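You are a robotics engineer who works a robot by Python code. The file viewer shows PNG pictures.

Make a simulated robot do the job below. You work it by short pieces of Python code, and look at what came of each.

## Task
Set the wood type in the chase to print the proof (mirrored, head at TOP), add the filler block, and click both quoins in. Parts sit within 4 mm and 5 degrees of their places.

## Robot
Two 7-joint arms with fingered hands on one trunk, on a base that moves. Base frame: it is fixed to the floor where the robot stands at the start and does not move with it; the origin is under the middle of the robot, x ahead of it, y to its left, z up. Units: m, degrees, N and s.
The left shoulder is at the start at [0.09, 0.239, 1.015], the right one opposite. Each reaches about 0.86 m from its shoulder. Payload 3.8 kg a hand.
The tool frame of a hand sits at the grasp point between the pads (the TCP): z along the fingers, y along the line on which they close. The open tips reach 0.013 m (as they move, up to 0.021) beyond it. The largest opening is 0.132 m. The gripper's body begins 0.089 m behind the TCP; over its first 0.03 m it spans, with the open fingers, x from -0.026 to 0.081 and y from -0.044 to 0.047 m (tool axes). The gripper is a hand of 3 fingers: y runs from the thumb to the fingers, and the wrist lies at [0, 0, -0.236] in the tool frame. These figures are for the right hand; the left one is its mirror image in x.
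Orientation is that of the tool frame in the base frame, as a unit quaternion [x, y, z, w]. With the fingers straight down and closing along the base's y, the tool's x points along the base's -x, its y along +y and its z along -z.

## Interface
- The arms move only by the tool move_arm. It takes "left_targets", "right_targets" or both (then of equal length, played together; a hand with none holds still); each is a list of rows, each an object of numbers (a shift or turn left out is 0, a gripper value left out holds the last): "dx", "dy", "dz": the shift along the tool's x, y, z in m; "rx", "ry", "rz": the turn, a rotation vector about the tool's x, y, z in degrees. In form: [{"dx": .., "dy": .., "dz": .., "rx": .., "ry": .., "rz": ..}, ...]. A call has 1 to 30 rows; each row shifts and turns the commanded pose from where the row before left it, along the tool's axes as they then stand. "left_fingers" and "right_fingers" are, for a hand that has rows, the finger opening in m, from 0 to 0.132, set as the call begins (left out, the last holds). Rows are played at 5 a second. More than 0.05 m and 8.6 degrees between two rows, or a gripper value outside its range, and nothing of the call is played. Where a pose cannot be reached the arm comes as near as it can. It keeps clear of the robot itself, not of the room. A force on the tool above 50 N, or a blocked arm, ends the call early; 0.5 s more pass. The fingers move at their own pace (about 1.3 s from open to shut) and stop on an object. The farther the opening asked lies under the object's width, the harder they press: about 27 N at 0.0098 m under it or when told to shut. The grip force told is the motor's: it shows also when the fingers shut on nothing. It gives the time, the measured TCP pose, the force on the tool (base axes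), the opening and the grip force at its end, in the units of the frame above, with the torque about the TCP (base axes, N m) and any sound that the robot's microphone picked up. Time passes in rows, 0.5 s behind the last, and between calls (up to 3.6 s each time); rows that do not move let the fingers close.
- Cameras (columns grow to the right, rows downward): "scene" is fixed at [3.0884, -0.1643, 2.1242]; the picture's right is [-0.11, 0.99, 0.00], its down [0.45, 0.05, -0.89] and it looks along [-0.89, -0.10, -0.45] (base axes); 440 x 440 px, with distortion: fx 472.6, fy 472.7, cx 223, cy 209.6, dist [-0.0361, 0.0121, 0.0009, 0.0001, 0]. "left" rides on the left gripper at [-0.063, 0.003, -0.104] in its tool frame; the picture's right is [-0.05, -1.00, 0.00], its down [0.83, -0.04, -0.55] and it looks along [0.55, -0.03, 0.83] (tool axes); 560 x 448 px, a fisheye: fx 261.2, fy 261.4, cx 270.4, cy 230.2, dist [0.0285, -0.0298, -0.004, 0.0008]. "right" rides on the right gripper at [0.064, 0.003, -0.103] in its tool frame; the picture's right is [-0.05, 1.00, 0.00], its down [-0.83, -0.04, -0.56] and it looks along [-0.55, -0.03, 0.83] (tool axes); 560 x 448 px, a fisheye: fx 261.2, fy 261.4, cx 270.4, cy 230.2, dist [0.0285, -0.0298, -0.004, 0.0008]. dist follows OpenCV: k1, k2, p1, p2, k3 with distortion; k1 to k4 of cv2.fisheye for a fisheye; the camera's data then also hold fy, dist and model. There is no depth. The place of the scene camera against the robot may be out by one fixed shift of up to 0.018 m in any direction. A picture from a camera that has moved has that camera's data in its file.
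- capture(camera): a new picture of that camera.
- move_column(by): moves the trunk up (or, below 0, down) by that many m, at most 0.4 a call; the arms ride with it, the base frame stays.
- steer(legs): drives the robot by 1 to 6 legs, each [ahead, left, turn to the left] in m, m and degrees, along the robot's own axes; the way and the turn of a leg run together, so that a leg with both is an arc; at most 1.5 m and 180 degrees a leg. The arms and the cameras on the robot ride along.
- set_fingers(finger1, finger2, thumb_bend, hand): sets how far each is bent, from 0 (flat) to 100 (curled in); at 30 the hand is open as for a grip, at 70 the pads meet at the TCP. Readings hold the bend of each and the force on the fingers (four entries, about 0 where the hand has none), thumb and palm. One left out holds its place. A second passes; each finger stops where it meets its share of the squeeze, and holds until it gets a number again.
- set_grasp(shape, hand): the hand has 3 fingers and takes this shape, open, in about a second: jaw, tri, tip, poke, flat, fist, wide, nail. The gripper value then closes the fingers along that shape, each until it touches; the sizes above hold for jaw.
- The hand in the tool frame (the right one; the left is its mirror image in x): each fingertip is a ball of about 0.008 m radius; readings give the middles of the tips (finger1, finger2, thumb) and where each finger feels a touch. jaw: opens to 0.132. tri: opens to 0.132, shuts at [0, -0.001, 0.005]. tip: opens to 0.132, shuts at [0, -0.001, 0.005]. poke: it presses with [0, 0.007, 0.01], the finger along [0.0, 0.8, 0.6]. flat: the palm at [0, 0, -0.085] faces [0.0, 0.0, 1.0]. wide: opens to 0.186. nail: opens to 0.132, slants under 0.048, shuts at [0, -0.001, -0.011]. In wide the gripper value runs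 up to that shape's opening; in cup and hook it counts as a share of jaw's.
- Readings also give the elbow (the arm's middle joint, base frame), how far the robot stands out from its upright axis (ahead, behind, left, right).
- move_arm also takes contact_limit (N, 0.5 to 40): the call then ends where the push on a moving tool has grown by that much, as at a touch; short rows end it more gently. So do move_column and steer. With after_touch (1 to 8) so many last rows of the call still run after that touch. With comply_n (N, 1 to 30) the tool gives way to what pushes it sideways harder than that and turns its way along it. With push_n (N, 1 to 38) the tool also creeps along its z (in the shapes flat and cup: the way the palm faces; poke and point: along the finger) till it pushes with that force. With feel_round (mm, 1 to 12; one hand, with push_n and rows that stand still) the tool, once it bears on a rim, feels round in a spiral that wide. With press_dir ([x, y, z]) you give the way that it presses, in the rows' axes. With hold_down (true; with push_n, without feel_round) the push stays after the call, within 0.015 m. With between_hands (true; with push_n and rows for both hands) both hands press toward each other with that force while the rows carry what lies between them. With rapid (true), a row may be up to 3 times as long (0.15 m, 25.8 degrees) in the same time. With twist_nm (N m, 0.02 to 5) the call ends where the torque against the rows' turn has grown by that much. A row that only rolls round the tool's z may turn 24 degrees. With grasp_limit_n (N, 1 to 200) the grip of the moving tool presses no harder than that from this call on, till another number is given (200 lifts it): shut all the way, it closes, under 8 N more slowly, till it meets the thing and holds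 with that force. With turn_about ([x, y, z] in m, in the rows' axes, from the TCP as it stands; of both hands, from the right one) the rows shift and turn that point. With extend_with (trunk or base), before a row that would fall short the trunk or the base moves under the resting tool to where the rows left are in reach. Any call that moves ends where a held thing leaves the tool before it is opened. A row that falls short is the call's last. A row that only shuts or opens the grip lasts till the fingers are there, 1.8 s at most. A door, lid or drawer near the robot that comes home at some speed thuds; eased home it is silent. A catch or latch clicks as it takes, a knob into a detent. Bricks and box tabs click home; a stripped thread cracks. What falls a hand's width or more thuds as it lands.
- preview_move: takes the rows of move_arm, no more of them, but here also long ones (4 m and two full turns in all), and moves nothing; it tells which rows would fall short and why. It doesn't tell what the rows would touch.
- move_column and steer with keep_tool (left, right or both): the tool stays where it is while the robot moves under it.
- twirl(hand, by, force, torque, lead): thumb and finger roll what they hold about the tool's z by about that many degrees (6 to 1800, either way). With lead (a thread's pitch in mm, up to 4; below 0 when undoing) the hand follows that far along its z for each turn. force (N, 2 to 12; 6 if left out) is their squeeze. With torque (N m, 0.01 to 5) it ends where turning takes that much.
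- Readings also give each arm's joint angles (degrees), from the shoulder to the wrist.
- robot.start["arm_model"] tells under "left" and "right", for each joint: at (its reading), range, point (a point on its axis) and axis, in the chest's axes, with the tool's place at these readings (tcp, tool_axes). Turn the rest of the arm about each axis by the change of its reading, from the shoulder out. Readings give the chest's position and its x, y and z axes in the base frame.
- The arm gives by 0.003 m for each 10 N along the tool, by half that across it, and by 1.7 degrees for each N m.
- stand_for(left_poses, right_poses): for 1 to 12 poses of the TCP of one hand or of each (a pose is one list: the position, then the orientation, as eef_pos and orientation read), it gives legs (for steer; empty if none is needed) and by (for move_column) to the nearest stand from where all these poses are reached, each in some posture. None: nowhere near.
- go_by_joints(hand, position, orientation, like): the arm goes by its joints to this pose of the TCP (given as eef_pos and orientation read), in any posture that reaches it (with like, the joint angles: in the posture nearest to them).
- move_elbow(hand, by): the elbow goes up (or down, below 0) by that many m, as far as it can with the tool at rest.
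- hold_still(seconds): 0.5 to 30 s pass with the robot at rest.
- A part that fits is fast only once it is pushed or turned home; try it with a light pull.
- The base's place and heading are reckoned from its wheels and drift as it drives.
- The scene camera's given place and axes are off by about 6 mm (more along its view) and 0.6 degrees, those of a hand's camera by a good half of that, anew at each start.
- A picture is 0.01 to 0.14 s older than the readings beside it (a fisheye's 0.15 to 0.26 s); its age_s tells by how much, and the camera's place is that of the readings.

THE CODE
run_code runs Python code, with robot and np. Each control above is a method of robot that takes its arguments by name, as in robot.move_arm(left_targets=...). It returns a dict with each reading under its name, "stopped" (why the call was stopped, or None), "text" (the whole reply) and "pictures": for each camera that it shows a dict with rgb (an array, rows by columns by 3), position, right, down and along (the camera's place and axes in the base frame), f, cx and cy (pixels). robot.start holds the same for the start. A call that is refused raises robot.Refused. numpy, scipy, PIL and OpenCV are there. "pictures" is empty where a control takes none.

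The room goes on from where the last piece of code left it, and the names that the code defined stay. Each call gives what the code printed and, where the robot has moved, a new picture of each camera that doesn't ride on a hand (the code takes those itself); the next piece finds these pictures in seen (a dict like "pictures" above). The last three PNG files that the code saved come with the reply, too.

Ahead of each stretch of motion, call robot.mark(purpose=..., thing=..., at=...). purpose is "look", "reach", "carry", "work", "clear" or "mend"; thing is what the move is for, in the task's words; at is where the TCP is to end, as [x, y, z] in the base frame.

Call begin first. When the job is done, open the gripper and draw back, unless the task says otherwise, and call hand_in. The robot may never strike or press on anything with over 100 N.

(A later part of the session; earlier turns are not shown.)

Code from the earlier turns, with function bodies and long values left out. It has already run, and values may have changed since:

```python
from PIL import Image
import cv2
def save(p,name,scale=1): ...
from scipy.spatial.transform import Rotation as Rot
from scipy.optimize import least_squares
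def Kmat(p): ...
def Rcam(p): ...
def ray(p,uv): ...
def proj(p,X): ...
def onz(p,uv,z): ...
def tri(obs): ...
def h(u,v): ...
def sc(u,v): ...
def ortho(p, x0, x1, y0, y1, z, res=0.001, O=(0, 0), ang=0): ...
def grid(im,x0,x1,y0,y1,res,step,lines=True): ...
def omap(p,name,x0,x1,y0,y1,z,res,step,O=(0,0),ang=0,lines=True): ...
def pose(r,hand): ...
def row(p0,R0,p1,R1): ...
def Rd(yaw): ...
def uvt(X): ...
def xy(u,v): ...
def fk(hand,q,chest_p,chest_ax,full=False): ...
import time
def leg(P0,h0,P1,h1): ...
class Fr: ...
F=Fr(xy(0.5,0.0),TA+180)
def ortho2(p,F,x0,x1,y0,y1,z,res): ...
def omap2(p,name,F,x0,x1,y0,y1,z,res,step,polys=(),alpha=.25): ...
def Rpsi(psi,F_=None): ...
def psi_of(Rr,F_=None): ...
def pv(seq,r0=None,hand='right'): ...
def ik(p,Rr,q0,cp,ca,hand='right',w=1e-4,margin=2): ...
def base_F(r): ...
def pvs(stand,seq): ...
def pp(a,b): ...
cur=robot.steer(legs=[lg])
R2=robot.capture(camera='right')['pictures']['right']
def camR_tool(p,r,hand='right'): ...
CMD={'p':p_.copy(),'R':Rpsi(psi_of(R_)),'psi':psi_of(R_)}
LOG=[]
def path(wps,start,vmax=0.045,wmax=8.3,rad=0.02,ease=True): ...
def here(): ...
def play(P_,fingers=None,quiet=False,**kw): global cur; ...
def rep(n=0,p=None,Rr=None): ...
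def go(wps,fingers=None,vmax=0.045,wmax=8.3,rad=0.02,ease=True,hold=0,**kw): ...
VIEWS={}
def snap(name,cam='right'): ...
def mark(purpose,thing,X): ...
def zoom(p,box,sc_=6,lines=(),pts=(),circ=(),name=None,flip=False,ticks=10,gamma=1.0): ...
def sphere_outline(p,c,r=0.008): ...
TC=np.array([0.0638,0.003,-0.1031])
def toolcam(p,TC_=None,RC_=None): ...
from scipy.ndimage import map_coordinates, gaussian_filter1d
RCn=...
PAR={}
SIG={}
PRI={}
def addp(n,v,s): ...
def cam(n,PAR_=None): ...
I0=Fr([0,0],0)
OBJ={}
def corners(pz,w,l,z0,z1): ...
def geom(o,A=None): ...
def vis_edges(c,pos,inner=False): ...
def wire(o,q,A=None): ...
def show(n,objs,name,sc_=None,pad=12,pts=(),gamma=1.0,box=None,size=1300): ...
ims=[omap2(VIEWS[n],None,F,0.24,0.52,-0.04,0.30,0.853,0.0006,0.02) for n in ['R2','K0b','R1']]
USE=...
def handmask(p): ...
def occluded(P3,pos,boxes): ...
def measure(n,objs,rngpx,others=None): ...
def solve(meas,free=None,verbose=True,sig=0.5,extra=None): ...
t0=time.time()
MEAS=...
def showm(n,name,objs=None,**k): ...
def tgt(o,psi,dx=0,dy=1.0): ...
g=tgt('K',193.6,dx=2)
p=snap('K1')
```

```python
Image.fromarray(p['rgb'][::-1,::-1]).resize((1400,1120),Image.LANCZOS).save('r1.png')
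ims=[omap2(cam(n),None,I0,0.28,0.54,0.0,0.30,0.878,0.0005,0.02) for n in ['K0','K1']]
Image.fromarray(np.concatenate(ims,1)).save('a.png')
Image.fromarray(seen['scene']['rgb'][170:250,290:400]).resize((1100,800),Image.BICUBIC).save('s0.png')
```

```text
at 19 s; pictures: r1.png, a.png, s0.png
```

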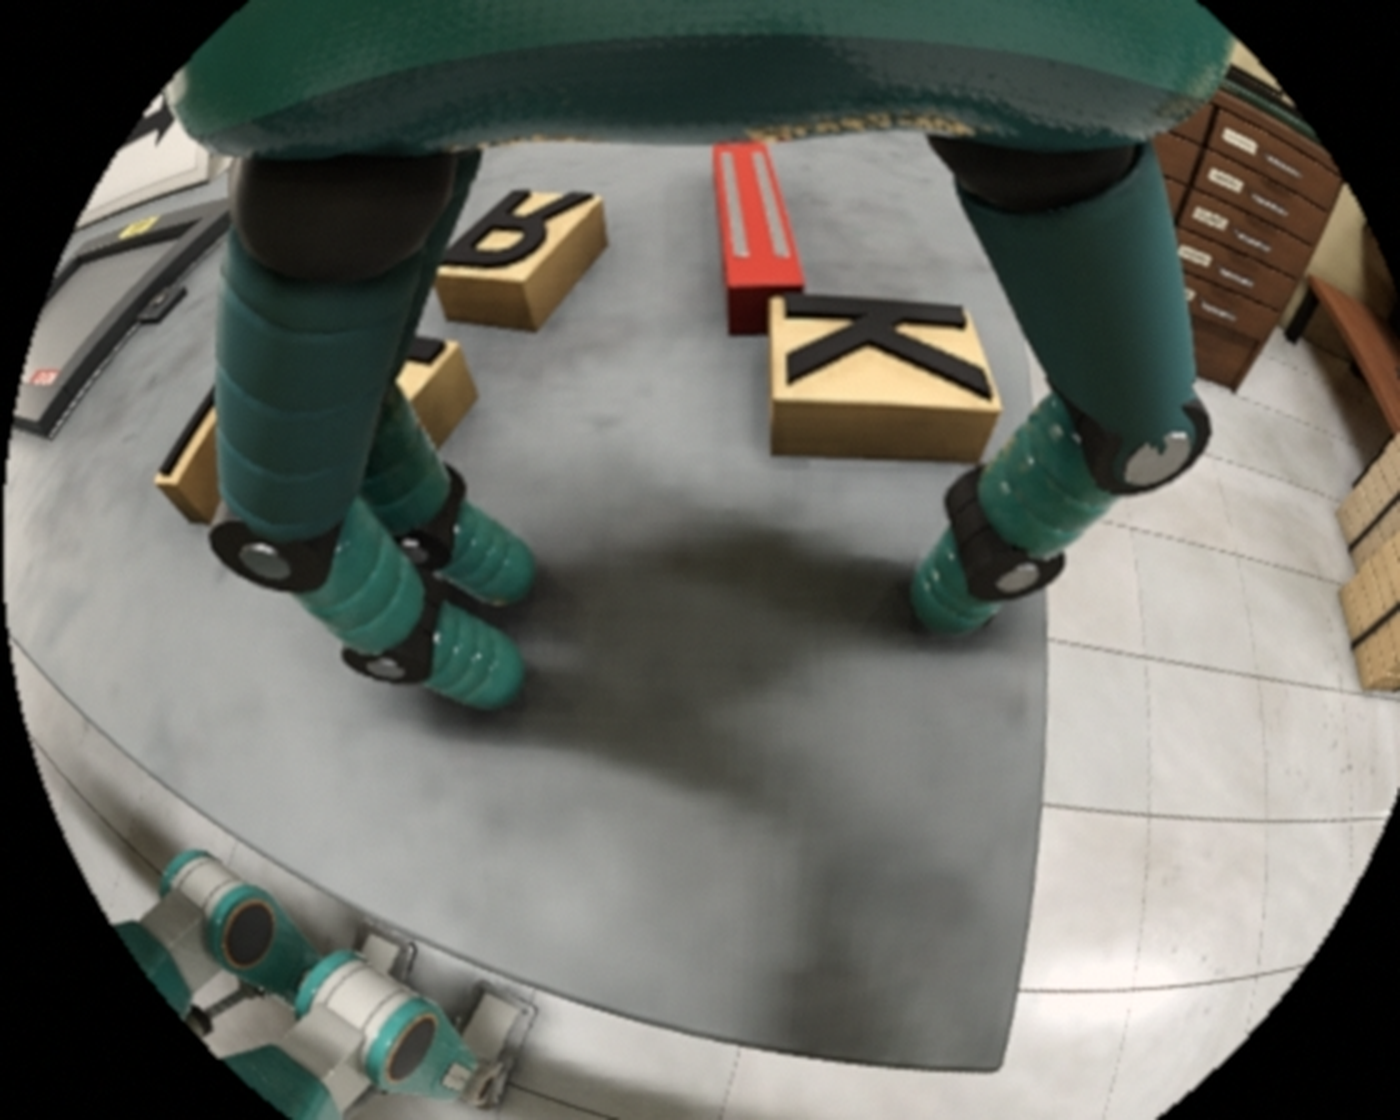

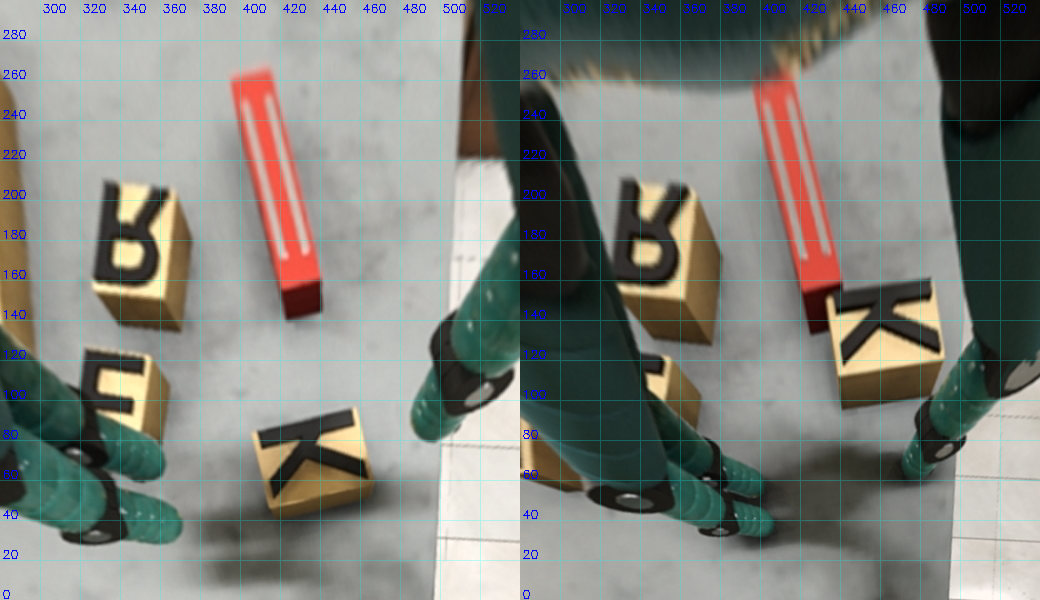

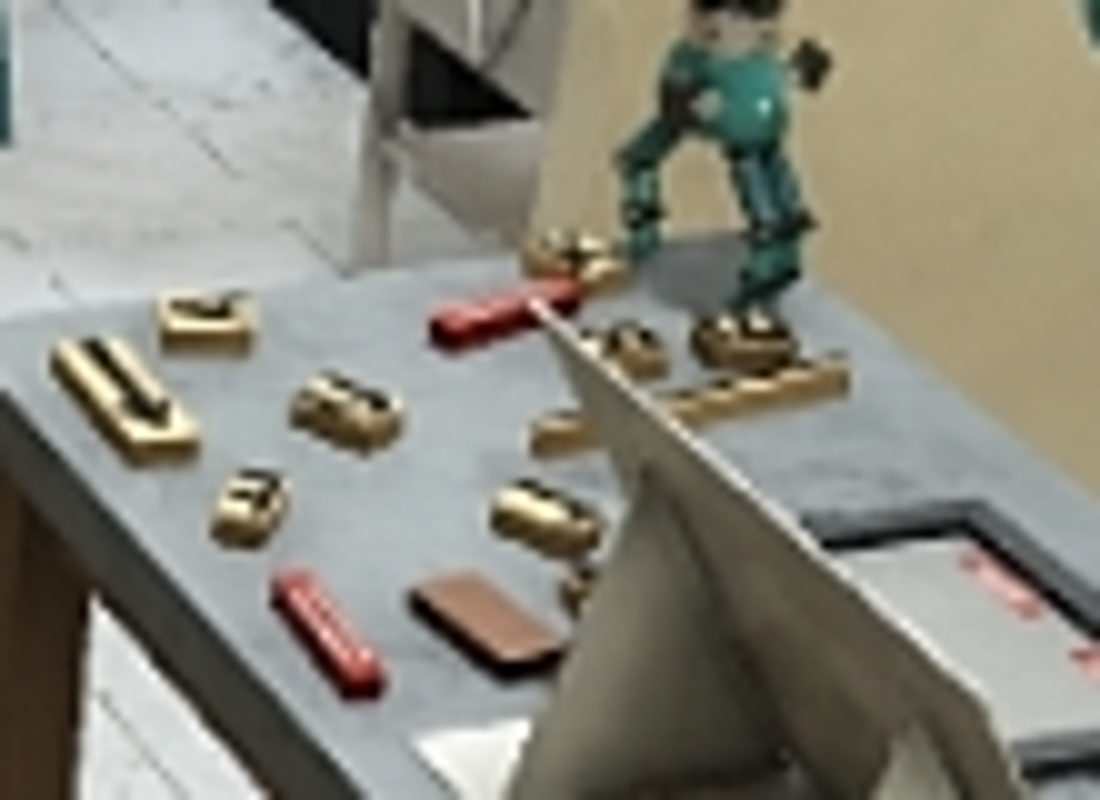

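```python
PAR['p_K0']=PAR['p_K'].copy(); PRI['p_K0']=PAR['p_K'].copy(); SIG['p_K0']=SIG['p_K'].copy(); OBJ['K0']=dict(col='tan',dims=OBJ['K']['dims'])
USE['K0']=['K0']+USE['K0'][1:]
def setp(k,v): PAR[k]=np.array(v,float); PRI[k]=np.array(v,float)
setp('p_K',(463,137,188)); USE['K1']=['K','R','q1']
PRI['zt'][:]=860.2; SIG['zt'][:]=0.6
for rg_ in [4,2.5]:
    MEAS={n:measure(n,USE[n],rg_*(1.0 if n in('K0','L0','K1') else .7)) for n in USE}
    solve(MEAS,verbose=rg_<3,sig=rg_/5)
g=tgt('K',PAR['p_K'][2],dx=2); print(g)
mark('reach','wood type K',(*g,0.879))
h_=here()
go([(h_[0],h_[1]+0.004,0.908,h_[3]),(*g,0.908,PAR['p_K'][2])],vmax=0.025,rad=0.015)
p=snap('K2'); p['stand']=2
show('K2',['K','R','q1'],'a.png')
```

```text
{'K0': (297, 0.16), 'R2': (348, 0.19), 'L2': (77, 0.13), 'R1': (274, 0.25), 'R0': (188, 0.25), 'L0': (133, 0.1), 'L1': (36, 0.09), 'K1': (110, 0.21)}
he_right [-1.85 -1.23 -1.02 -0.16  0.21  0.13] +- [2.16 2.23 0.96 0.09 0.12 0.14]
he_left [ 3.02 -0.47  2.25 -0.08 -0.42  0.3 ] +- [2.44 2.25 1.42 0.27 0.17 0.18]
st0 [13.18 -2.18 -2.69] +- [2.12 2.22 0.16]
st1 [ 4.65 -1.21 -0.59] +- [1.5  1.6  0.16]
st2 [ 0. -0.  0.] +- [0. 0. 0.]
zt [860.24] +- [0.59]
ht [18.19] +- [0.18]
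ll [54.01] +- [0.27]
p_K [462.68 135.93 188.82] +- [2.1  2.09 0.53]
w_K [39.51] +- [0.38]
p_E [335.93  98.32 261.57] +- [2.09 2.09 0.78]
w_E [34.15] +- [0.58]
p_R [347.6  179.39 263.79] +- [2.   2.02 0.51]
w_R [36.68] +- [0.47]
p_A [458.91 392.27  67.79] +- [1.97 2.19 1.09]
w_A [41.63] +- [0.74]
p_U [328.93 365.85  26.2 ] +- [1.96 2.11 2.14]
w_U [29.55] +- [1.41]
p_L [175.61 329.37  27.67] +- [2.03 2.11 1.92]
w_L [31.28] +- [1.04]
p_B [ 90.02 336.45  87.24] +- [1.95 2.16 1.85]
w_B [36.32] +- [1.13]
p_F [238.45 479.05 321.  ] +- [2.14 2.25 3.22]
w_F [28.49] +- [1.6]
p_rule [272.25 171.87  94.77] +- [2.   2.28 0.27]
d_rule [ 13.47 217.36] +- [0.45 2.08]
p_arrow [382.55 485.59 174.76] +- [2.06 2.07 0.63]
d_arrow [ 42.99 130.02] +- [0.98 1.17]
p_fill [ 83.57 420.2  184.45] +- [2.38 2.17 0.82]
d_fill [41.97 88.81 13.87] +- [0.81 2.58 0.83]
d_q [ 21.85 108.45  16.8 ] +- [0.28 0.76 0.32]
p_q1 [418.03 211.46 103.51] +- [1.98 2.09 0.27]
p_q2 [ 99.45 507.16 172.86] +- [2.07 2.25 0.91]
p_ch [ -6.32 178.71  87.07] +- [2.03 2.14 0.18]
d_ch [220.25 131.98  21.88  12.17   1.42] +- [0.73 0.54 0.27 0.6  0.75]
p_Kold [429.23  53.54 194.83] +- [2.2  2.16 0.78]
p_K0 [436.65  71.37 193.55] +- [2.15 2.13 0.42]
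[0.462  0.1338]
t 20.7 rows 5 stop None | pos [460.2 132.  909.5] psi 188.7 err [-1.8 -1.8  1.5] [-0.1  0.1  0.1] | F [ 0.3 -0.1  0.1] T [-0.03, 0.0, 0.02] gap 76.3 grip 0.0
   q [116.6, 105.0, -72.3, 115.9, 108.2, -93.9, -65.6] tips [[12.6, 45.5, 5.9], [-11.7, 46.0, 6.9], [0.3, -47.9, 4.2]] ff [0.1, 0.0, 0.1, 0.0, 0.0, 0.0] chest z 1.0245
   > right joints allow a turn about the tool's z of: [230.0, -100.0]
at 21 s; pictures: scene, a.png
```

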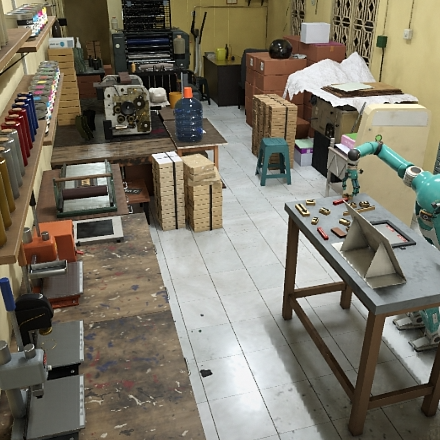

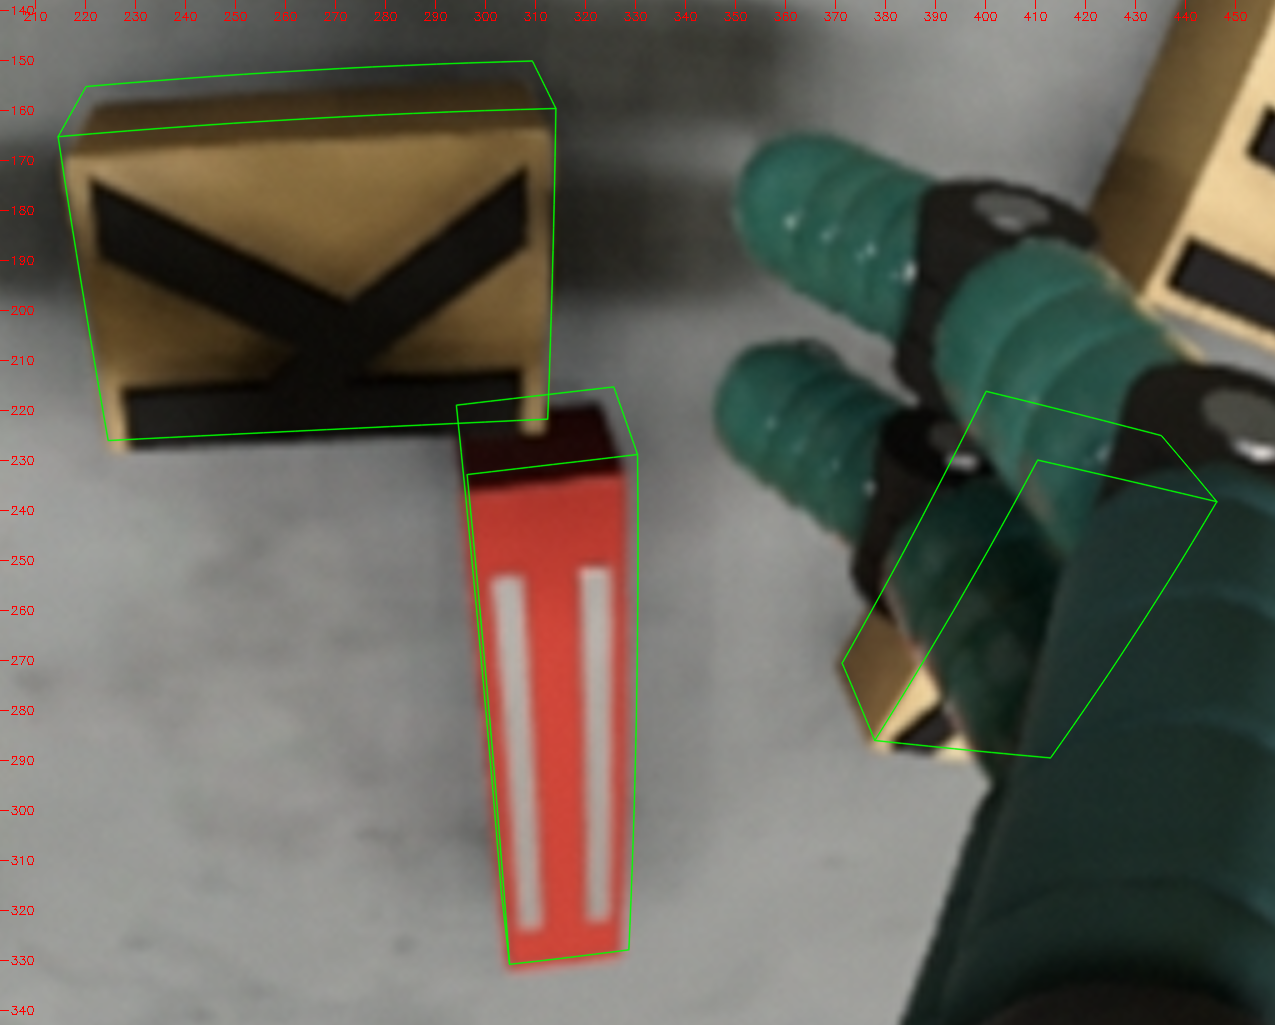

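```python
p2=snap('K2b'); p2['stand']=2
print(F.l(p2['position'])-F.l(VIEWS['K2']['position']), np.abs(p2['rgb'].astype(int)-VIEWS['K2']['rgb']).mean())
USE['K2b']=['K','q1']
for rg_ in [5,2.5]:
    MEAS['K2b']=measure('K2b',USE['K2b'],rg_); solve({'K2b':MEAS['K2b']},free=['v_K2b'],verbose=2 if rg_<3 else 0,sig=rg_/5)
show('K2b',['K','q1'],'a.png',size=700)
mark('reach','wood type K',(*g,0.8795))
go([(*g,0.8795,here()[3])],vmax=0.012)
go([here()],fingers=0.044,grasp_limit_n=12,hold=2)
p=snap('K3'); p['stand']=2
zoom(p,(150,120,420,280),5,name='b.png')
```

```text
[0. 0. 0.] 16.65218298256803
{'K2b': (88, 0.3)}
v_K2b [-1.09  2.01  0.54  0.13  0.06  0.1 ] +- [0.28 0.28 0.37 0.1  0.1  0.09]
t 21.9 rows 4 stop None | pos [461.  132.3 879.1] psi 188.7 err [-1.  -1.5 -0.4] [-0.  -0.   0.1] | F [-0.1  0.5 -0.2] T [-0.02, 0.0, -0.02] gap 76.3 grip 0.0
   q [113.1, 105.3, -73.8, 117.7, 105.8, -89.1, -65.6] tips [[12.6, 45.5, 5.9], [-11.7, 46.0, 6.9], [0.3, -47.9, 4.2]] ff [0.0, 0.0, 0.0, 0.0, 0.1, 0.1] chest z 1.0245
   > right joints allow a turn about the tool's z of: [230.0, -100.0]
t 23.2 rows 3 stop None | pos [460.9 132.4 879.1] psi 188.7 err [-1.1 -1.5 -0.4] [-0.  -0.   0.1] | F [-1.   1.  -0.1] T [-0.01, 0.01, -0.05] gap 49.4 grip 12.3
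   q [113.1, 105.3, -73.9, 117.7, 105.8, -89.1, -65.5] tips [[11.8, 33.1, 4.8], [-11.6, 33.4, 5.2], [0.2, -32.8, 3.7]] ff [5.4, 5.2, 0.0, 0.1, 10.6, 0.1] chest z 1.0245
   > left_mean force: [0.13, -0.08, -0.06]
   > right_mean force: [-0.14, 0.0, 0.09]
   > right_touch: [[0.0118, 0.0267, 0.0049], [-0.0115, 0.0271, 0.0048], [0.0, -0.0274, 0.0041]]
   > right joints allow a turn about the tool's z of: [230.0, -100.0]
at 23 s; pictures: scene, a.png, b.png
```

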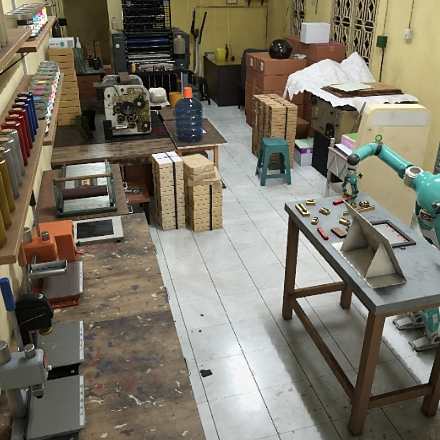

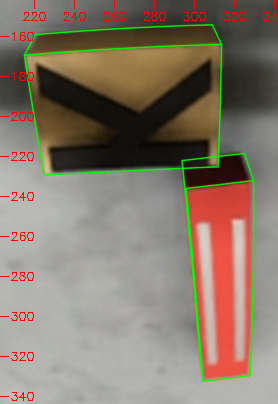

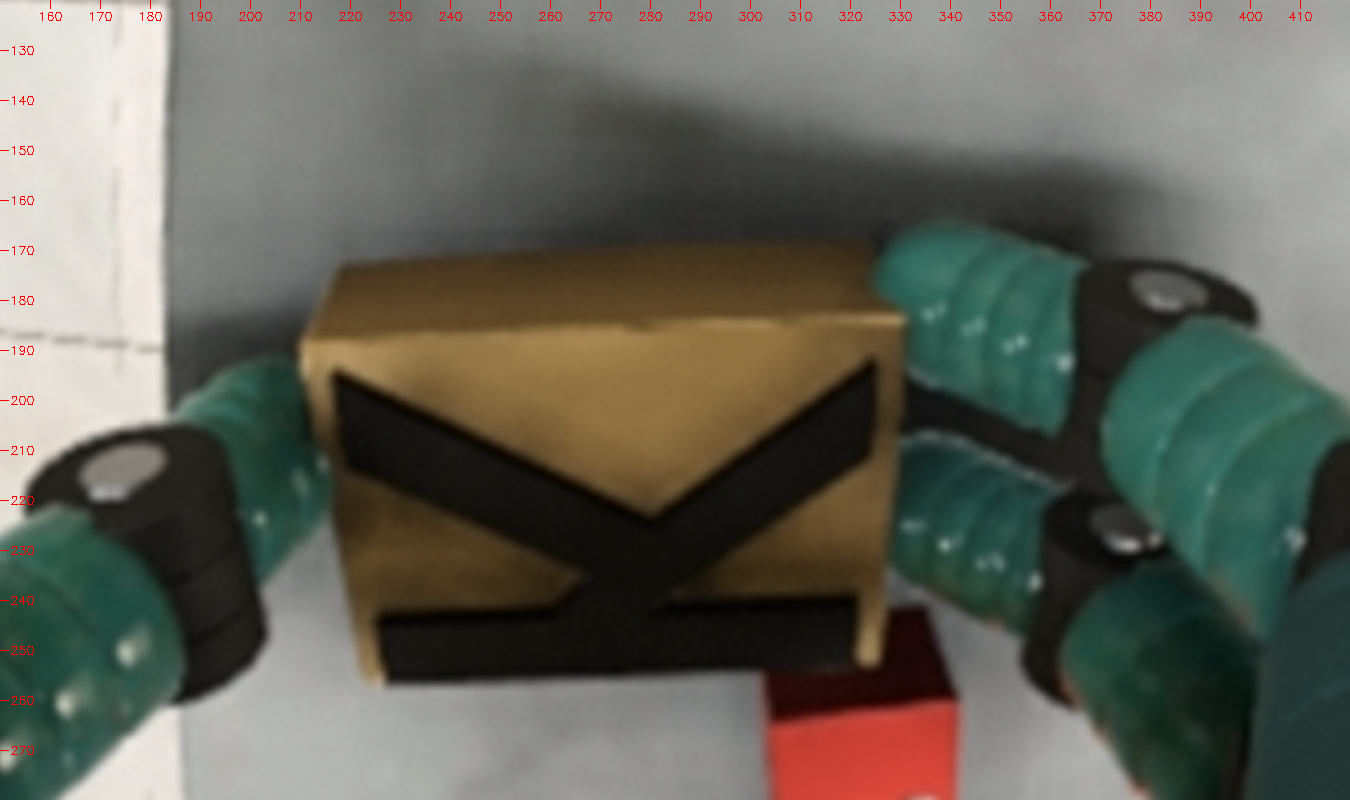

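```python
def tcam():
    he=PAR['he_right']; Rm=RCn['right']@Rot.from_rotvec(he[3:],degrees=True).as_matrix()
    return toolcam(VIEWS['K3'],TC+he[:3]/1000,Rm)
def onx(uv,x):
    q=tcam(); d=ray(q,uv)[0]; return (q['position']+d*(x-q['position'][0])/d[0])*1000
for nm,uv,x in [('f1 knuckle',(384,178),.021),('f2 knuckle',(377,226),-.003),('thumb knuckle',(174,213),.009),('f1 cap',(338,177),.012),('f1 kn edge',(401,184),.021),('f1 low',(341,164),.012)]:
    print(nm,onx(uv,x).round(1))
def chw(cx,cy):
    a=np.radians(PAR['p_ch'][2]); e=np.array([np.cos(a),np.sin(a)]); rr=np.array([e[1],-e[0]])
    return (PAR['p_ch'][:2]+cx*rr+cy*e)/1000
def chl(P2):
    a=np.radians(PAR['p_ch'][2]); e=np.array([np.cos(a),np.sin(a)]); rr=np.array([e[1],-e[0]]); d=np.array(P2)[...,:2]*1000-PAR['p_ch'][:2]
    return np.stack([d@rr,d@e],-1)
t=chw(85,17); print(t)
mark('carry','wood type K',(*t,0.881))
h_=here()
go([(h_[0],h_[1]-0.002,0.925,h_[3]),(t[0]+0.02,t[1],0.925,PAR['p_ch'][2]+5),(*t,0.902,PAR['p_ch'][2])],rad=0.025,hold=1)
p=snap('K4'); p['stand']=2
Image.fromarray(p['rgb']).resize((1400,1120),Image.LANCZOS).save('r1.png')
show('K4',['chi','cho'],'a.png')
```

```text
f1 knuckle [21.  48.  -7.2]
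f2 knuckle [-3.  48.5 -7.4]
thumb knuckle [  9.  -43.4  -7.5]
f1 cap [12.  33.6 15.9]
f1 kn edge [ 21.   53.3 -13.3]
f1 low [12.  40.1 35.3]
[0.0794 0.1913]
t 26.5 rows 15 stop None | pos [ 79.3 191.6 899.9] psi 87.1 err [-0.1  0.3 -2.1] [-0. -0.  0.] | F [ 0.1  0.3 -0.6] T [-0.02, -0.01, -0.01] gap 49.3 grip 12.4
   q [136.5, 43.0, -82.1, 99.5, 108.8, -87.3, 82.2] tips [[11.8, 33.1, 4.8], [-11.6, 33.4, 5.2], [0.2, -32.8, 3.7]] ff [5.3, 5.1, 0.0, 0.0, 10.6, 0.1] chest z 1.024
   > right_touch: [[0.0116, 0.0268, 0.0053], [-0.0117, 0.0277, 0.0051], [0.0001, -0.0278, 0.0035]]
   > right joints allow a turn about the tool's z of: [110.0, -250.0]
at 27 s; pictures: scene, r1.png, a.png
```

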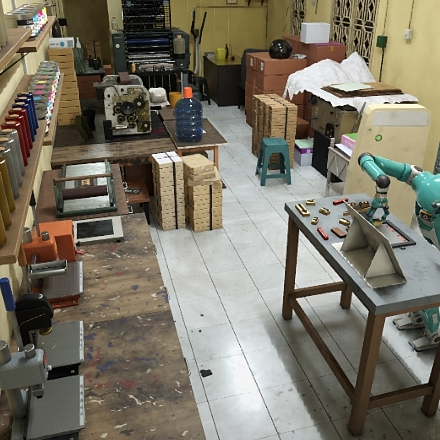

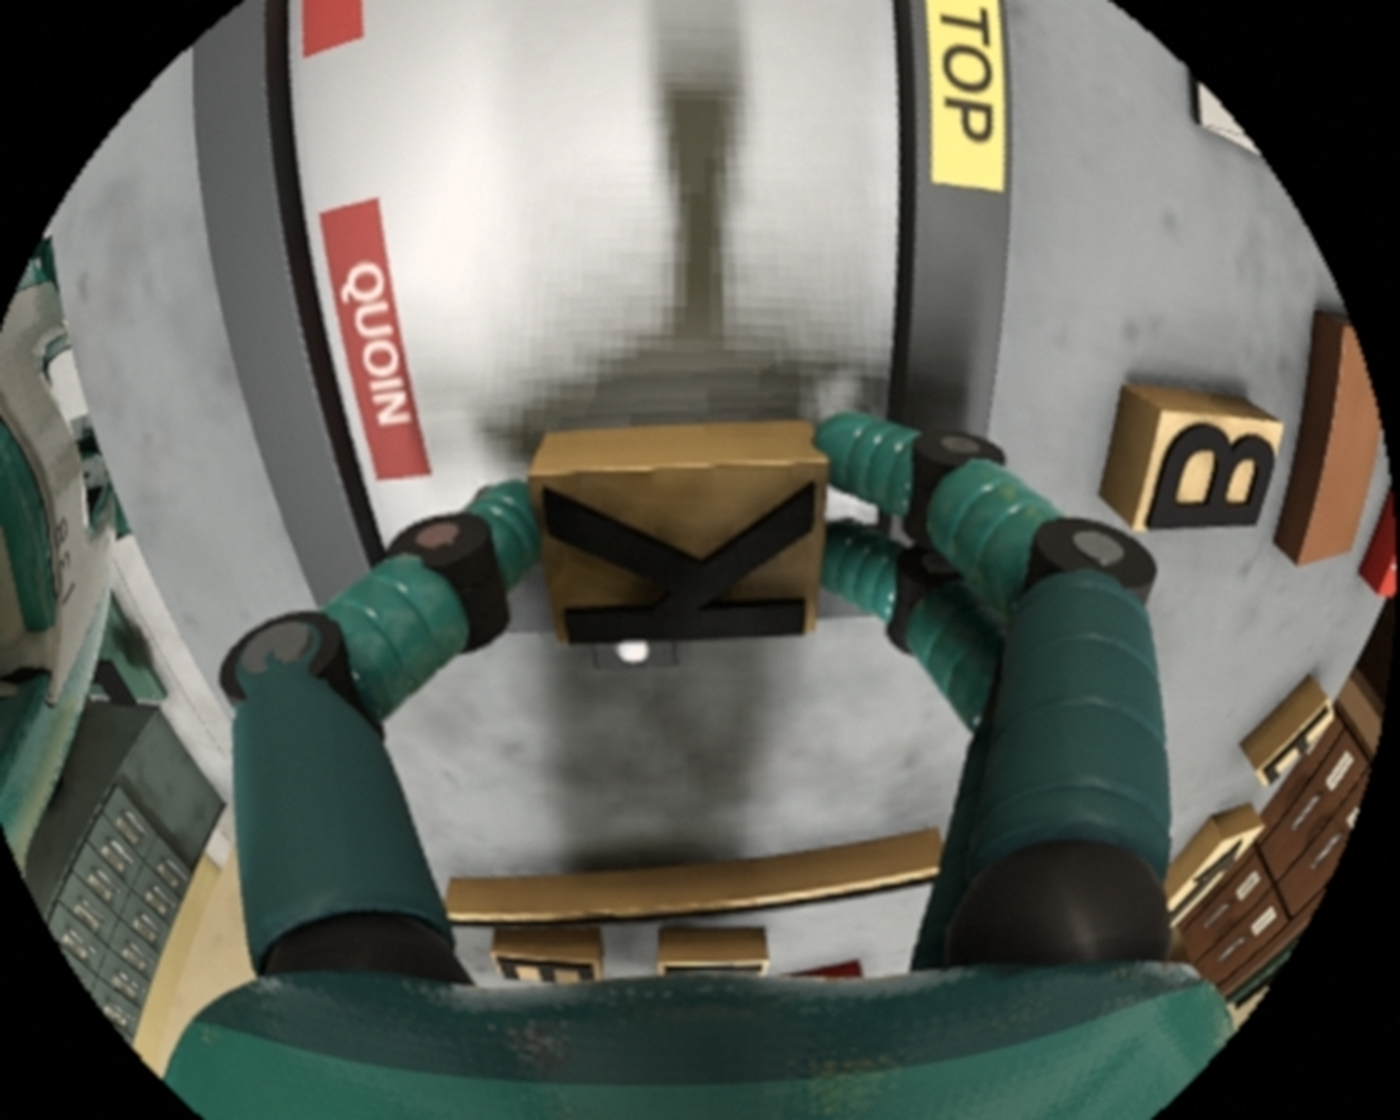

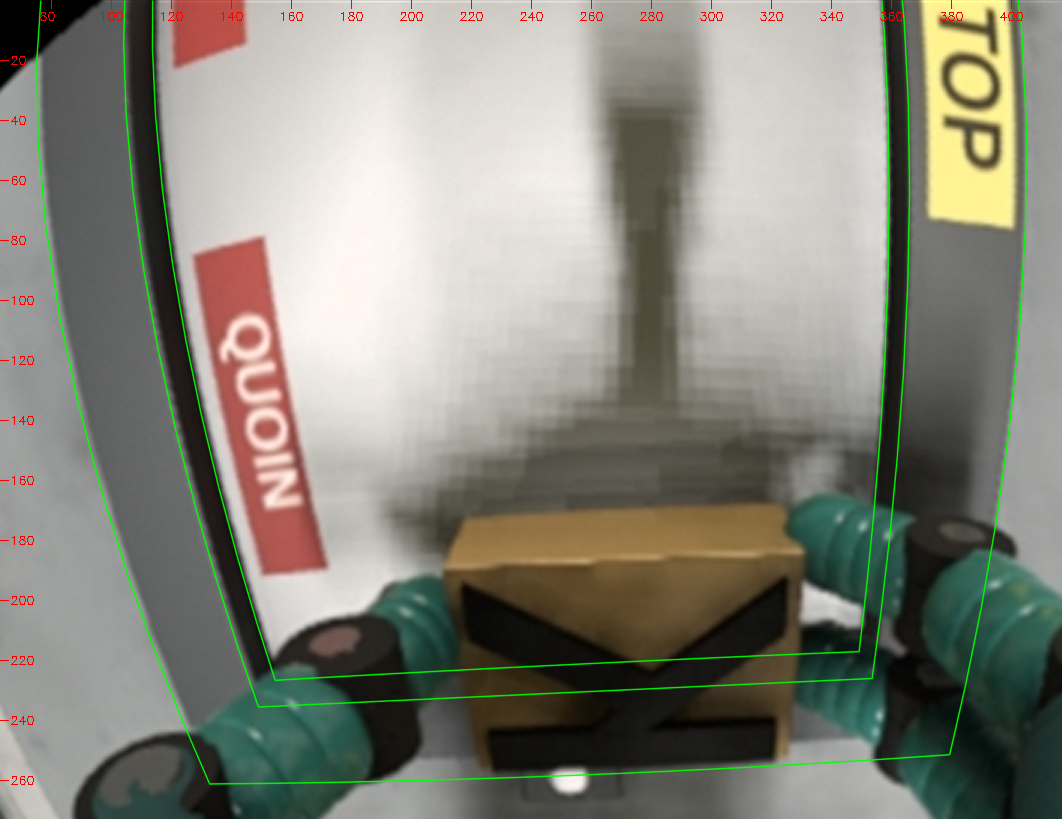

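```python
def toolpose(n,A=None):
    A=A or PAR; q=cam(n,A); he=A['he_right']; Rm=RCn['right']@Rot.from_rotvec(he[3:],degrees=True).as_matrix()
    Rt=Rcam(q)@Rm.T; return q['position']-Rt@(TC+he[:3]/1000),Rt
geom0=geom
def geom(o,A=None):
    A=A or PAR
    if o in OBJ and 'held' in OBJ[o]:
        pt,Rt=toolpose(OBJ[o]['held'],A); hh=A['h_'+o]; w,l,ht=OBJ[o]['dims'](A)
        # local: x right, y head (along tool y), z up; origin at top centre
        c=np.array([[sx*w/2,sy*l/2,z] for z in (0,-ht) for sx,sy in [(-1,-1),(1,-1),(1,1),(-1,1)]])
        c=c*[-1,1,-1]
        c=Rot.from_rotvec(hh[3:],degrees=True).apply(c)+hh[:3]
        return pt+(c/1000)@Rt.T
    return geom0(o,A)
def held(name,view,dims,init,sig=(5,3,4,2,2,2)):
    OBJ[name]=dict(col='tan',dims=dims,held=view); addp('h_'+name,init,sig)
for k in list(SIG):
    if k.startswith('v_'): SIG[k][:3]=1.0
_solve=solve
def solve(meas,**kw):
    for n in meas:
        if 'v_'+n not in PAR: addp('v_'+n,[0]*6,[1.0]*3+[.12]*3)
    return _solve(meas,**kw)
p=snap('K4'); p['stand']=2
PAR['he_right'][0]-=3.2
for k in PAR:
    if k.startswith('p_'): PAR[k][1]+=3.2
PAR['st0'][0]-=3
held('Kh','K4',OBJ['K']['dims'],(-4,0,0.5,0,0,0))
USE['K4']=['Kh','chi','cho','B','rule','fill']
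MEAS['K4']=measure('K4',['Kh'],6); solve({'K4':MEAS['K4']},free=['h_Kh'],sig=1.5,verbose=1)
for rg_ in [4,2.5]:
    MEAS={n:measure(n,USE[n],rg_*(.7 if n in('R0','R1','R2','L1','L2') else 1)) for n in USE}
    solve(MEAS,verbose=2 if rg_<3 else 0,sig=rg_/5)
showm('K4','a.png')
```

```text
{'K4': (32, 0.15)}
h_Kh [-7.08 -0.19  1.39  0.16 -0.51  0.4 ] +- [0.67 0.48 1.32 1.73 1.93 1.05]
{'K0': (300, 0.16), 'R2': (351, 0.21), 'L2': (98, 0.17), 'R1': (279, 0.27), 'R0': (196, 0.29), 'L0': (134, 0.12), 'L1': (42, 0.17), 'K1': (109, 0.17), 'K2b': (88, 0.14), 'K4': (200, 0.13)}
he_right [-3.98  0.55 -1.46 -0.2   0.26  0.05] +- [0.98 0.98 0.91 0.08 0.11 0.14]
he_left [ 1.87  2.95  1.98 -0.03 -0.32  0.21] +- [1.97 1.65 1.48 0.25 0.17 0.18]
st0 [14.07  2.23 -2.58] +- [1.49 1.67 0.16]
st1 [ 4.72 -0.64 -0.52] +- [1.62 1.66 0.16]
st2 [ 0. -0.  0.] +- [0. 0. 0.]
zt [860.22] +- [0.58]
ht [18.3] +- [0.15]
ll [53.94] +- [0.24]
p_K [460.31 138.73 188.88] +- [0.95 0.99 0.32]
w_K [39.42] +- [0.31]
p_E [334.02 101.05 261.69] +- [0.92 0.92 0.78]
w_E [33.73] +- [0.58]
p_R [345.39 182.13 263.86] +- [0.84 0.85 0.51]
w_R [36.38] +- [0.47]
p_A [456.22 395.88  67.88] +- [1.07 1.24 1.07]
w_A [41.67] +- [0.74]
p_U [326.25 369.45  26.96] +- [0.99 1.06 1.89]
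w_U [28.53] +- [1.15]
p_L [172.81 331.94  27.78] +- [1.17 1.08 1.94]
w_L [31.31] +- [1.05]
p_B [ 87.06 338.28  87.44] +- [0.93 0.96 0.53]
w_B [35.01] +- [0.59]
p_F [235.23 481.79 321.7 ] +- [1.47 1.42 3.18]
w_F [28.71] +- [1.62]
p_rule [269.9  175.15  94.89] +- [0.82 0.99 0.25]
d_rule [ 13.29 217.79] +- [0.45 1.29]
p_arrow [379.49 488.92 174.92] +- [1.29 1.16 0.63]
d_arrow [ 43.03 130.21] +- [0.98 1.18]
p_fill [ 79.86 421.87 184.86] +- [1.11 1.15 0.57]
d_fill [41.71 88.38 15.28] +- [0.64 0.96 0.36]
d_q [ 21.66 108.6   16.79] +- [0.24 0.67 0.29]
p_q1 [415.84 214.67 103.78] +- [0.85 0.99 0.24]
p_q2 [ 96.1  509.8  173.03] +- [1.42 1.34 0.89]
p_ch [ -8.65 180.96  87.17] +- [0.98 1.04 0.17]
d_ch [220.68 132.42  21.84  11.8    1.01] +- [0.69 0.46 0.17 0.41 0.51]
p_Kold [427.7   56.54 195.14] +- [1.11 1.06 0.77]
v_K0 [ 0.07 -0.71 -0.52 -0.04  0.   -0.  ] +- [0.65 0.67 0.6  0.09 0.08 0.08]
v_R2 [ 0.54  0.06 -0.4   0.   -0.03 -0.  ] +- [0.82 0.78 0.67 0.08 0.08 0.08]
v_L2 [ 0.03  0.79  0.18  0.06 -0.   -0.05] +- [0.88 0.88 0.85 0.11 0.1  0.1 ]
v_R1 [-0.   -0.05  0.32  0.03  0.05 -0.02] +- [0.93 0.92 0.77 0.09 0.09 0.11]
v_R0 [-0.66  0.02 -0.03  0.01  0.02  0.06] +- [0.89 0.91 0.81 0.1  0.09 0.11]
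v_L0 [ 0.64 -0.06 -0.28 -0.01 -0.05  0.  ] +- [0.89 0.91 0.85 0.11 0.11 0.11]
v_L1 [ 0.02  0.07 -0.06  0.01 -0.01  0.  ] +- [0.94 0.92 0.93 0.11 0.11 0.11]
p_K0 [434.58  74.08 193.67] +- [1.   1.01 0.43]
v_K1 [ 0.55 -1.16 -0.34 -0.02 -0.04 -0.02] +- [0.64 0.65 0.61 0.11 0.1  0.1 ]
v_K2b [-0.71  1.57  0.36  0.06  0.02  0.03] +- [0.64 0.65 0.61 0.11 0.11 0.11]
h_Kh [-6.09  1.64  0.5   0.25  0.28  0.35] +- [0.92 0.9  0.92 1.27 0.64 0.59]
v_K4 [-0.7  -0.36  0.73 -0.04  0.08 -0.03] +- [0.94 0.93 0.55 0.09 0.09 0.09]
at 27 s; pictures: a.png
```

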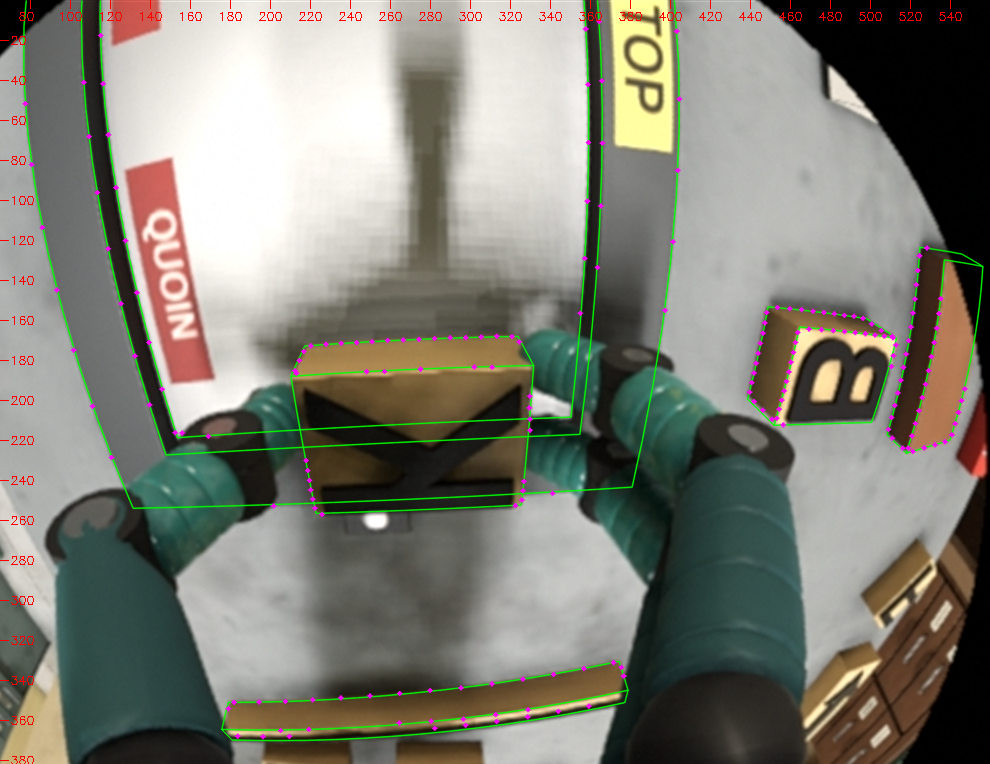

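```python
PRI['h_Kh'][1]=-0.3; SIG['h_Kh'][1]=0.3; PRI['h_Kh'][2]=0.7; SIG['h_Kh'][2]=0.8
solve(MEAS,verbose=0,sig=.5)
for k in ['he_right','h_Kh','p_ch','d_ch','v_K4']: print(k,PAR[k].round(2))
def heldinfo(o):
    c=geom(o); b=c[4:]; cc=chl(b); e=(c[3]+c[2]-c[0]-c[1]); yaw=np.degrees(np.arctan2(e[1],e[0]))-PAR['p_ch'][2]; yaw=(yaw+90)%180-90
    zb=b[:,2]*1000-PAR['zt'][0]-PAR['d_ch'][4]
    print(o,'bottom x %.1f..%.1f y %.1f..%.1f centre %s yaw %.2f above bed %s'%(cc[:,0].min(),cc[:,0].max(),cc[:,1].min(),cc[:,1].max(),cc.mean(0).round(1),yaw,zb.round(1)))
    return cc.mean(0),yaw,zb.min()
def rel(base,dx=0,dy=0,dz=0,dpsi=0):
    d=chw(dx,dy)-chw(0,0); return [base[0]+d[0],base[1]+d[1],base[2]+dz/1000,base[3]+dpsi]
c,yw,zb=heldinfo('Kh')
HW,HH=PAR['d_ch'][0]/2,PAR['d_ch'][1]/2
h0=here(); dx=HW-PAR['w_K'][0]/2-2.5-c[0]; dy=HH-20-27-c[1]; print(dx,dy,zb)
mark('carry','wood type K',rel(h0,dx+2.5,dy,-zb))
go([rel(h0,dx,dy,-zb+15,-yw),rel(h0,dx,dy,-zb+0.8,-yw)],vmax=0.006,rad=0.003)
go([rel(here(),5)],vmax=0.001,ease=False,contact_limit=2.0)
p=snap('K5'); p['stand']=2
zoom(p,(120,120,420,300),4,name='a.png')
```

```text
he_right [-3.83 -1.14 -1.57 -0.2   0.33 -0.05]
h_Kh [-6.03 -0.12  0.61 -0.63  0.31 -0.13]
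p_ch [ -7.83 180.04  87.29]
d_ch [220.73 132.46  21.86  11.87   1.07]
v_K4 [-1.06 -1.36  0.67 -0.06  0.1  -0.04]
Kh bottom x 73.7..113.3 y -11.1..43.1 centre [93.5 16. ] yaw -0.18 above bed [20.6 20.5 21.1 21.1]
-5.3334836277050925 3.242956979521038 20.53170486929463
t 27.9 rows 5 stop None | pos [ 73.8 196.2 883.4] psi 87.1 err [-0.4  1.3  1.1] [-0.1  0.1  0.2] | F [0.  0.3 0. ] T [0.01, -0.01, -0.03] gap 49.3 grip 12.0
   q [136.3, 41.9, -84.4, 98.9, 108.0, -84.9, 82.0] tips [[11.8, 33.1, 4.8], [-11.6, 33.4, 5.2], [0.2, -32.8, 3.7]] ff [5.3, 5.3, 0.1, 0.0, 10.6, 0.0] chest z 1.0237
   > right_touch: [[0.0118, 0.0266, 0.0049], [-0.0125, 0.0276, 0.0055], [0.0003, -0.0271, 0.0039]]
   > right joints allow a turn about the tool's z of: [110.0, -250.0]
t 29.9 rows 6 stop stopped in row 6 (right hand): the force on the tool changed by as much as was asked; the commanded pose now lies on the row's line, as far along as the tool got | pos [ 76.5 196.9 881.5] psi 87.2 err [-2.8  2.3 -0.8] [-0.1  0.1  0.1] | F [-1.6 -0.3  0.6] T [0.01, -0.02, -0.02] gap 49.3 grip 11.5
   q [136.1, 42.4, -84.3, 99.4, 107.9, -84.9, 81.9] tips [[11.8, 33.1, 4.8], [-11.6, 33.4, 5.2], [0.2, -32.8, 3.7]] ff [5.5, 5.5, 0.0, 0.0, 10.7, 0.0] chest z 1.0237
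   > right_touch: [[0.0116, 0.0264, 0.0052], [-0.0122, 0.0268, 0.0051], [0.0005, -0.0273, 0.0039]]
   > right joints allow a turn about the tool's z of: [110.0, -250.0]
   > stopped in row 6 (right hand): the force on the tool changed by as much as was asked; the commanded pose now lies on the row's line, as far along as the tool got
at 30 s; pictures: scene, a.png
```

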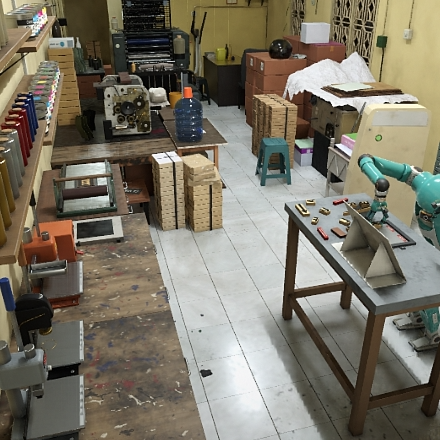

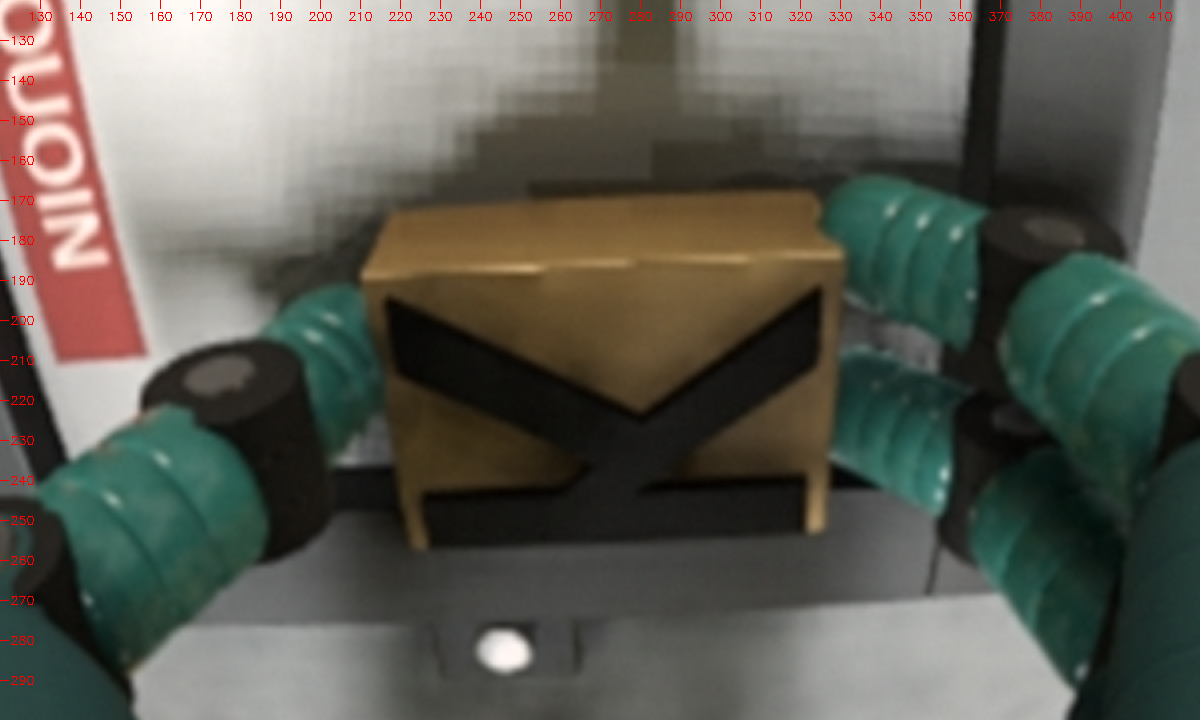

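```python
import re
def play(P_,fingers=None,quiet=False,**kw):
    global cur
    p,Rr=CMD['p'],CMD['R']; rows=[]; start=here()
    for X,Y,Z,psi in P_:
        p1=F.w([X,Y,Z]); R1_=Rpsi(psi); rows.append(row(p,Rr,p1,R1_)); p,Rr=p1,R1_
    a=dict(right_targets=rows,**kw)
    if fingers is not None: a['right_fingers']=float(fingers)
    cur=robot.move_arm(**a)
    mp,mR=pose(cur,'right')
    if cur['stopped'] or 'push_n' in kw or 'comply_n' in kw:
        Q=np.r_[[start],P_]; m=F.l(mp); best=None
        for a_,b_ in zip(Q[:-1],Q[1:]):
            d=(b_-a_)[:3]; tt=np.clip((m-a_[:3])@d/max(d@d,1e-12),0,1); q=a_+(b_-a_)*tt; e=np.linalg.norm(q[:3]-m)
            if best is None or e<best[0]: best=(e,q)
        q=best[1]
        if best[0]>0.004 or 'push_n' in kw or 'comply_n' in kw: q=np.r_[m,q[3]]
        CMD.update(p=F.w(q[:3]),R=Rpsi(q[3]),psi=q[3]); p,Rr=CMD['p'],CMD['R']
    else: CMD.update(p=p,R=Rr,psi=P_[-1][3])
    LOG.append((p,Rr,cur))
    if not quiet: rep(len(rows),p,Rr)
    return cur
def rep(n=0,p=None,Rr=None):
    mp,mR=pose(cur,'right'); f=np.array(cur['right_contact_force']); fl=[f[:2]@F.ex,f[:2]@F.ey,f[2]]
    s='t %.1f rows %d stop %s | pos %s psi %.1f'%(cur['time'],n,(cur['stopped'] or '-')[:75],np.round(F.l(mp)*1000,1),psi_of(mR))
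    if p is not None: s+=' err %s %s'%(np.round((F.l(mp)-F.l(p))*1000,1),np.round((Rr.inv()*mR).as_rotvec(degrees=True),1))
    s+=' | F %s gap %.1f grip %.1f'%(np.round(fl,1),cur['right_finger_gap']*1000,cur['right_finger_force'])
    print(s); print('   q',cur['right_joint angles'],'tips',np.round(np.array(cur['right_fingertips'])*1000,1).tolist(),'ff',cur['right_finger forces'])
    known=('time','left_','right_','trunk travel','robot x','stands out','chest ','right joints allow','stopped in')
    for ln in cur['text'].split('\n'):
        if not ln.startswith(known) or 'right_touch' in ln or 'right_mean' in ln or 'sound' in ln: print('   >',ln)
q_=rel(h0,dx+2.8,dy,-zb+0.8,-yw); CMD.update(p=F.w(q_[:3]),R=Rpsi(q_[3]),psi=q_[3])
def look(n,objs,heldo=None,free=(),rgs=(5,2.5),name='a.png',verbose=True,**k):
    if n not in VIEWS: p=snap(n); p['stand']=STAND
    USE[n]=list(objs)
    if 'v_'+n not in PAR: addp('v_'+n,[0]*6,[1.2]*3+[.12]*3)
    fr=['v_'+n]+list(free)+(['h_'+heldo] if heldo else [])
    for rg_ in rgs:
        MEAS[n]=measure(n,USE[n],rg_); solve({n:MEAS[n]},free=fr,verbose=2 if (rg_==rgs[-1] and verbose) else 0,sig=rg_/5)
    pt,Rt=toolpose(n); print('seen tcp - cmd',((pt-np.array(here()[:3]))*1000).round(1))
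    if name: showm(n,name,**k)
STAND=2
held('Kh5','K5',OBJ['K']['dims'],PAR['h_Kh'],(1,.5,1,1,1,1))
look('K5',['Kh5','chi','cho','rule','B'],'Kh5',size=900); heldinfo('Kh5')
```

```text
{'K5': (151, 0.25)}
h_Kh5 [-5.73 -0.02  0.16 -0.51  0.16 -0.27] +- [0.21 0.18 0.46 0.8  0.5  0.4 ]
v_K5 [-0.58  0.24 -0.04 -0.06  0.07 -0.01] +- [0.29 0.27 0.13 0.08 0.07 0.08]
seen tcp - cmd [ 0.5  0.7 -1. ]
Kh5 bottom x 70.6..110.1 y -7.5..46.6 centre [90.3 19.6] yaw 0.11 above bed [1.3 1.3 1.9 1.9]
at 30 s; pictures: a.png
```

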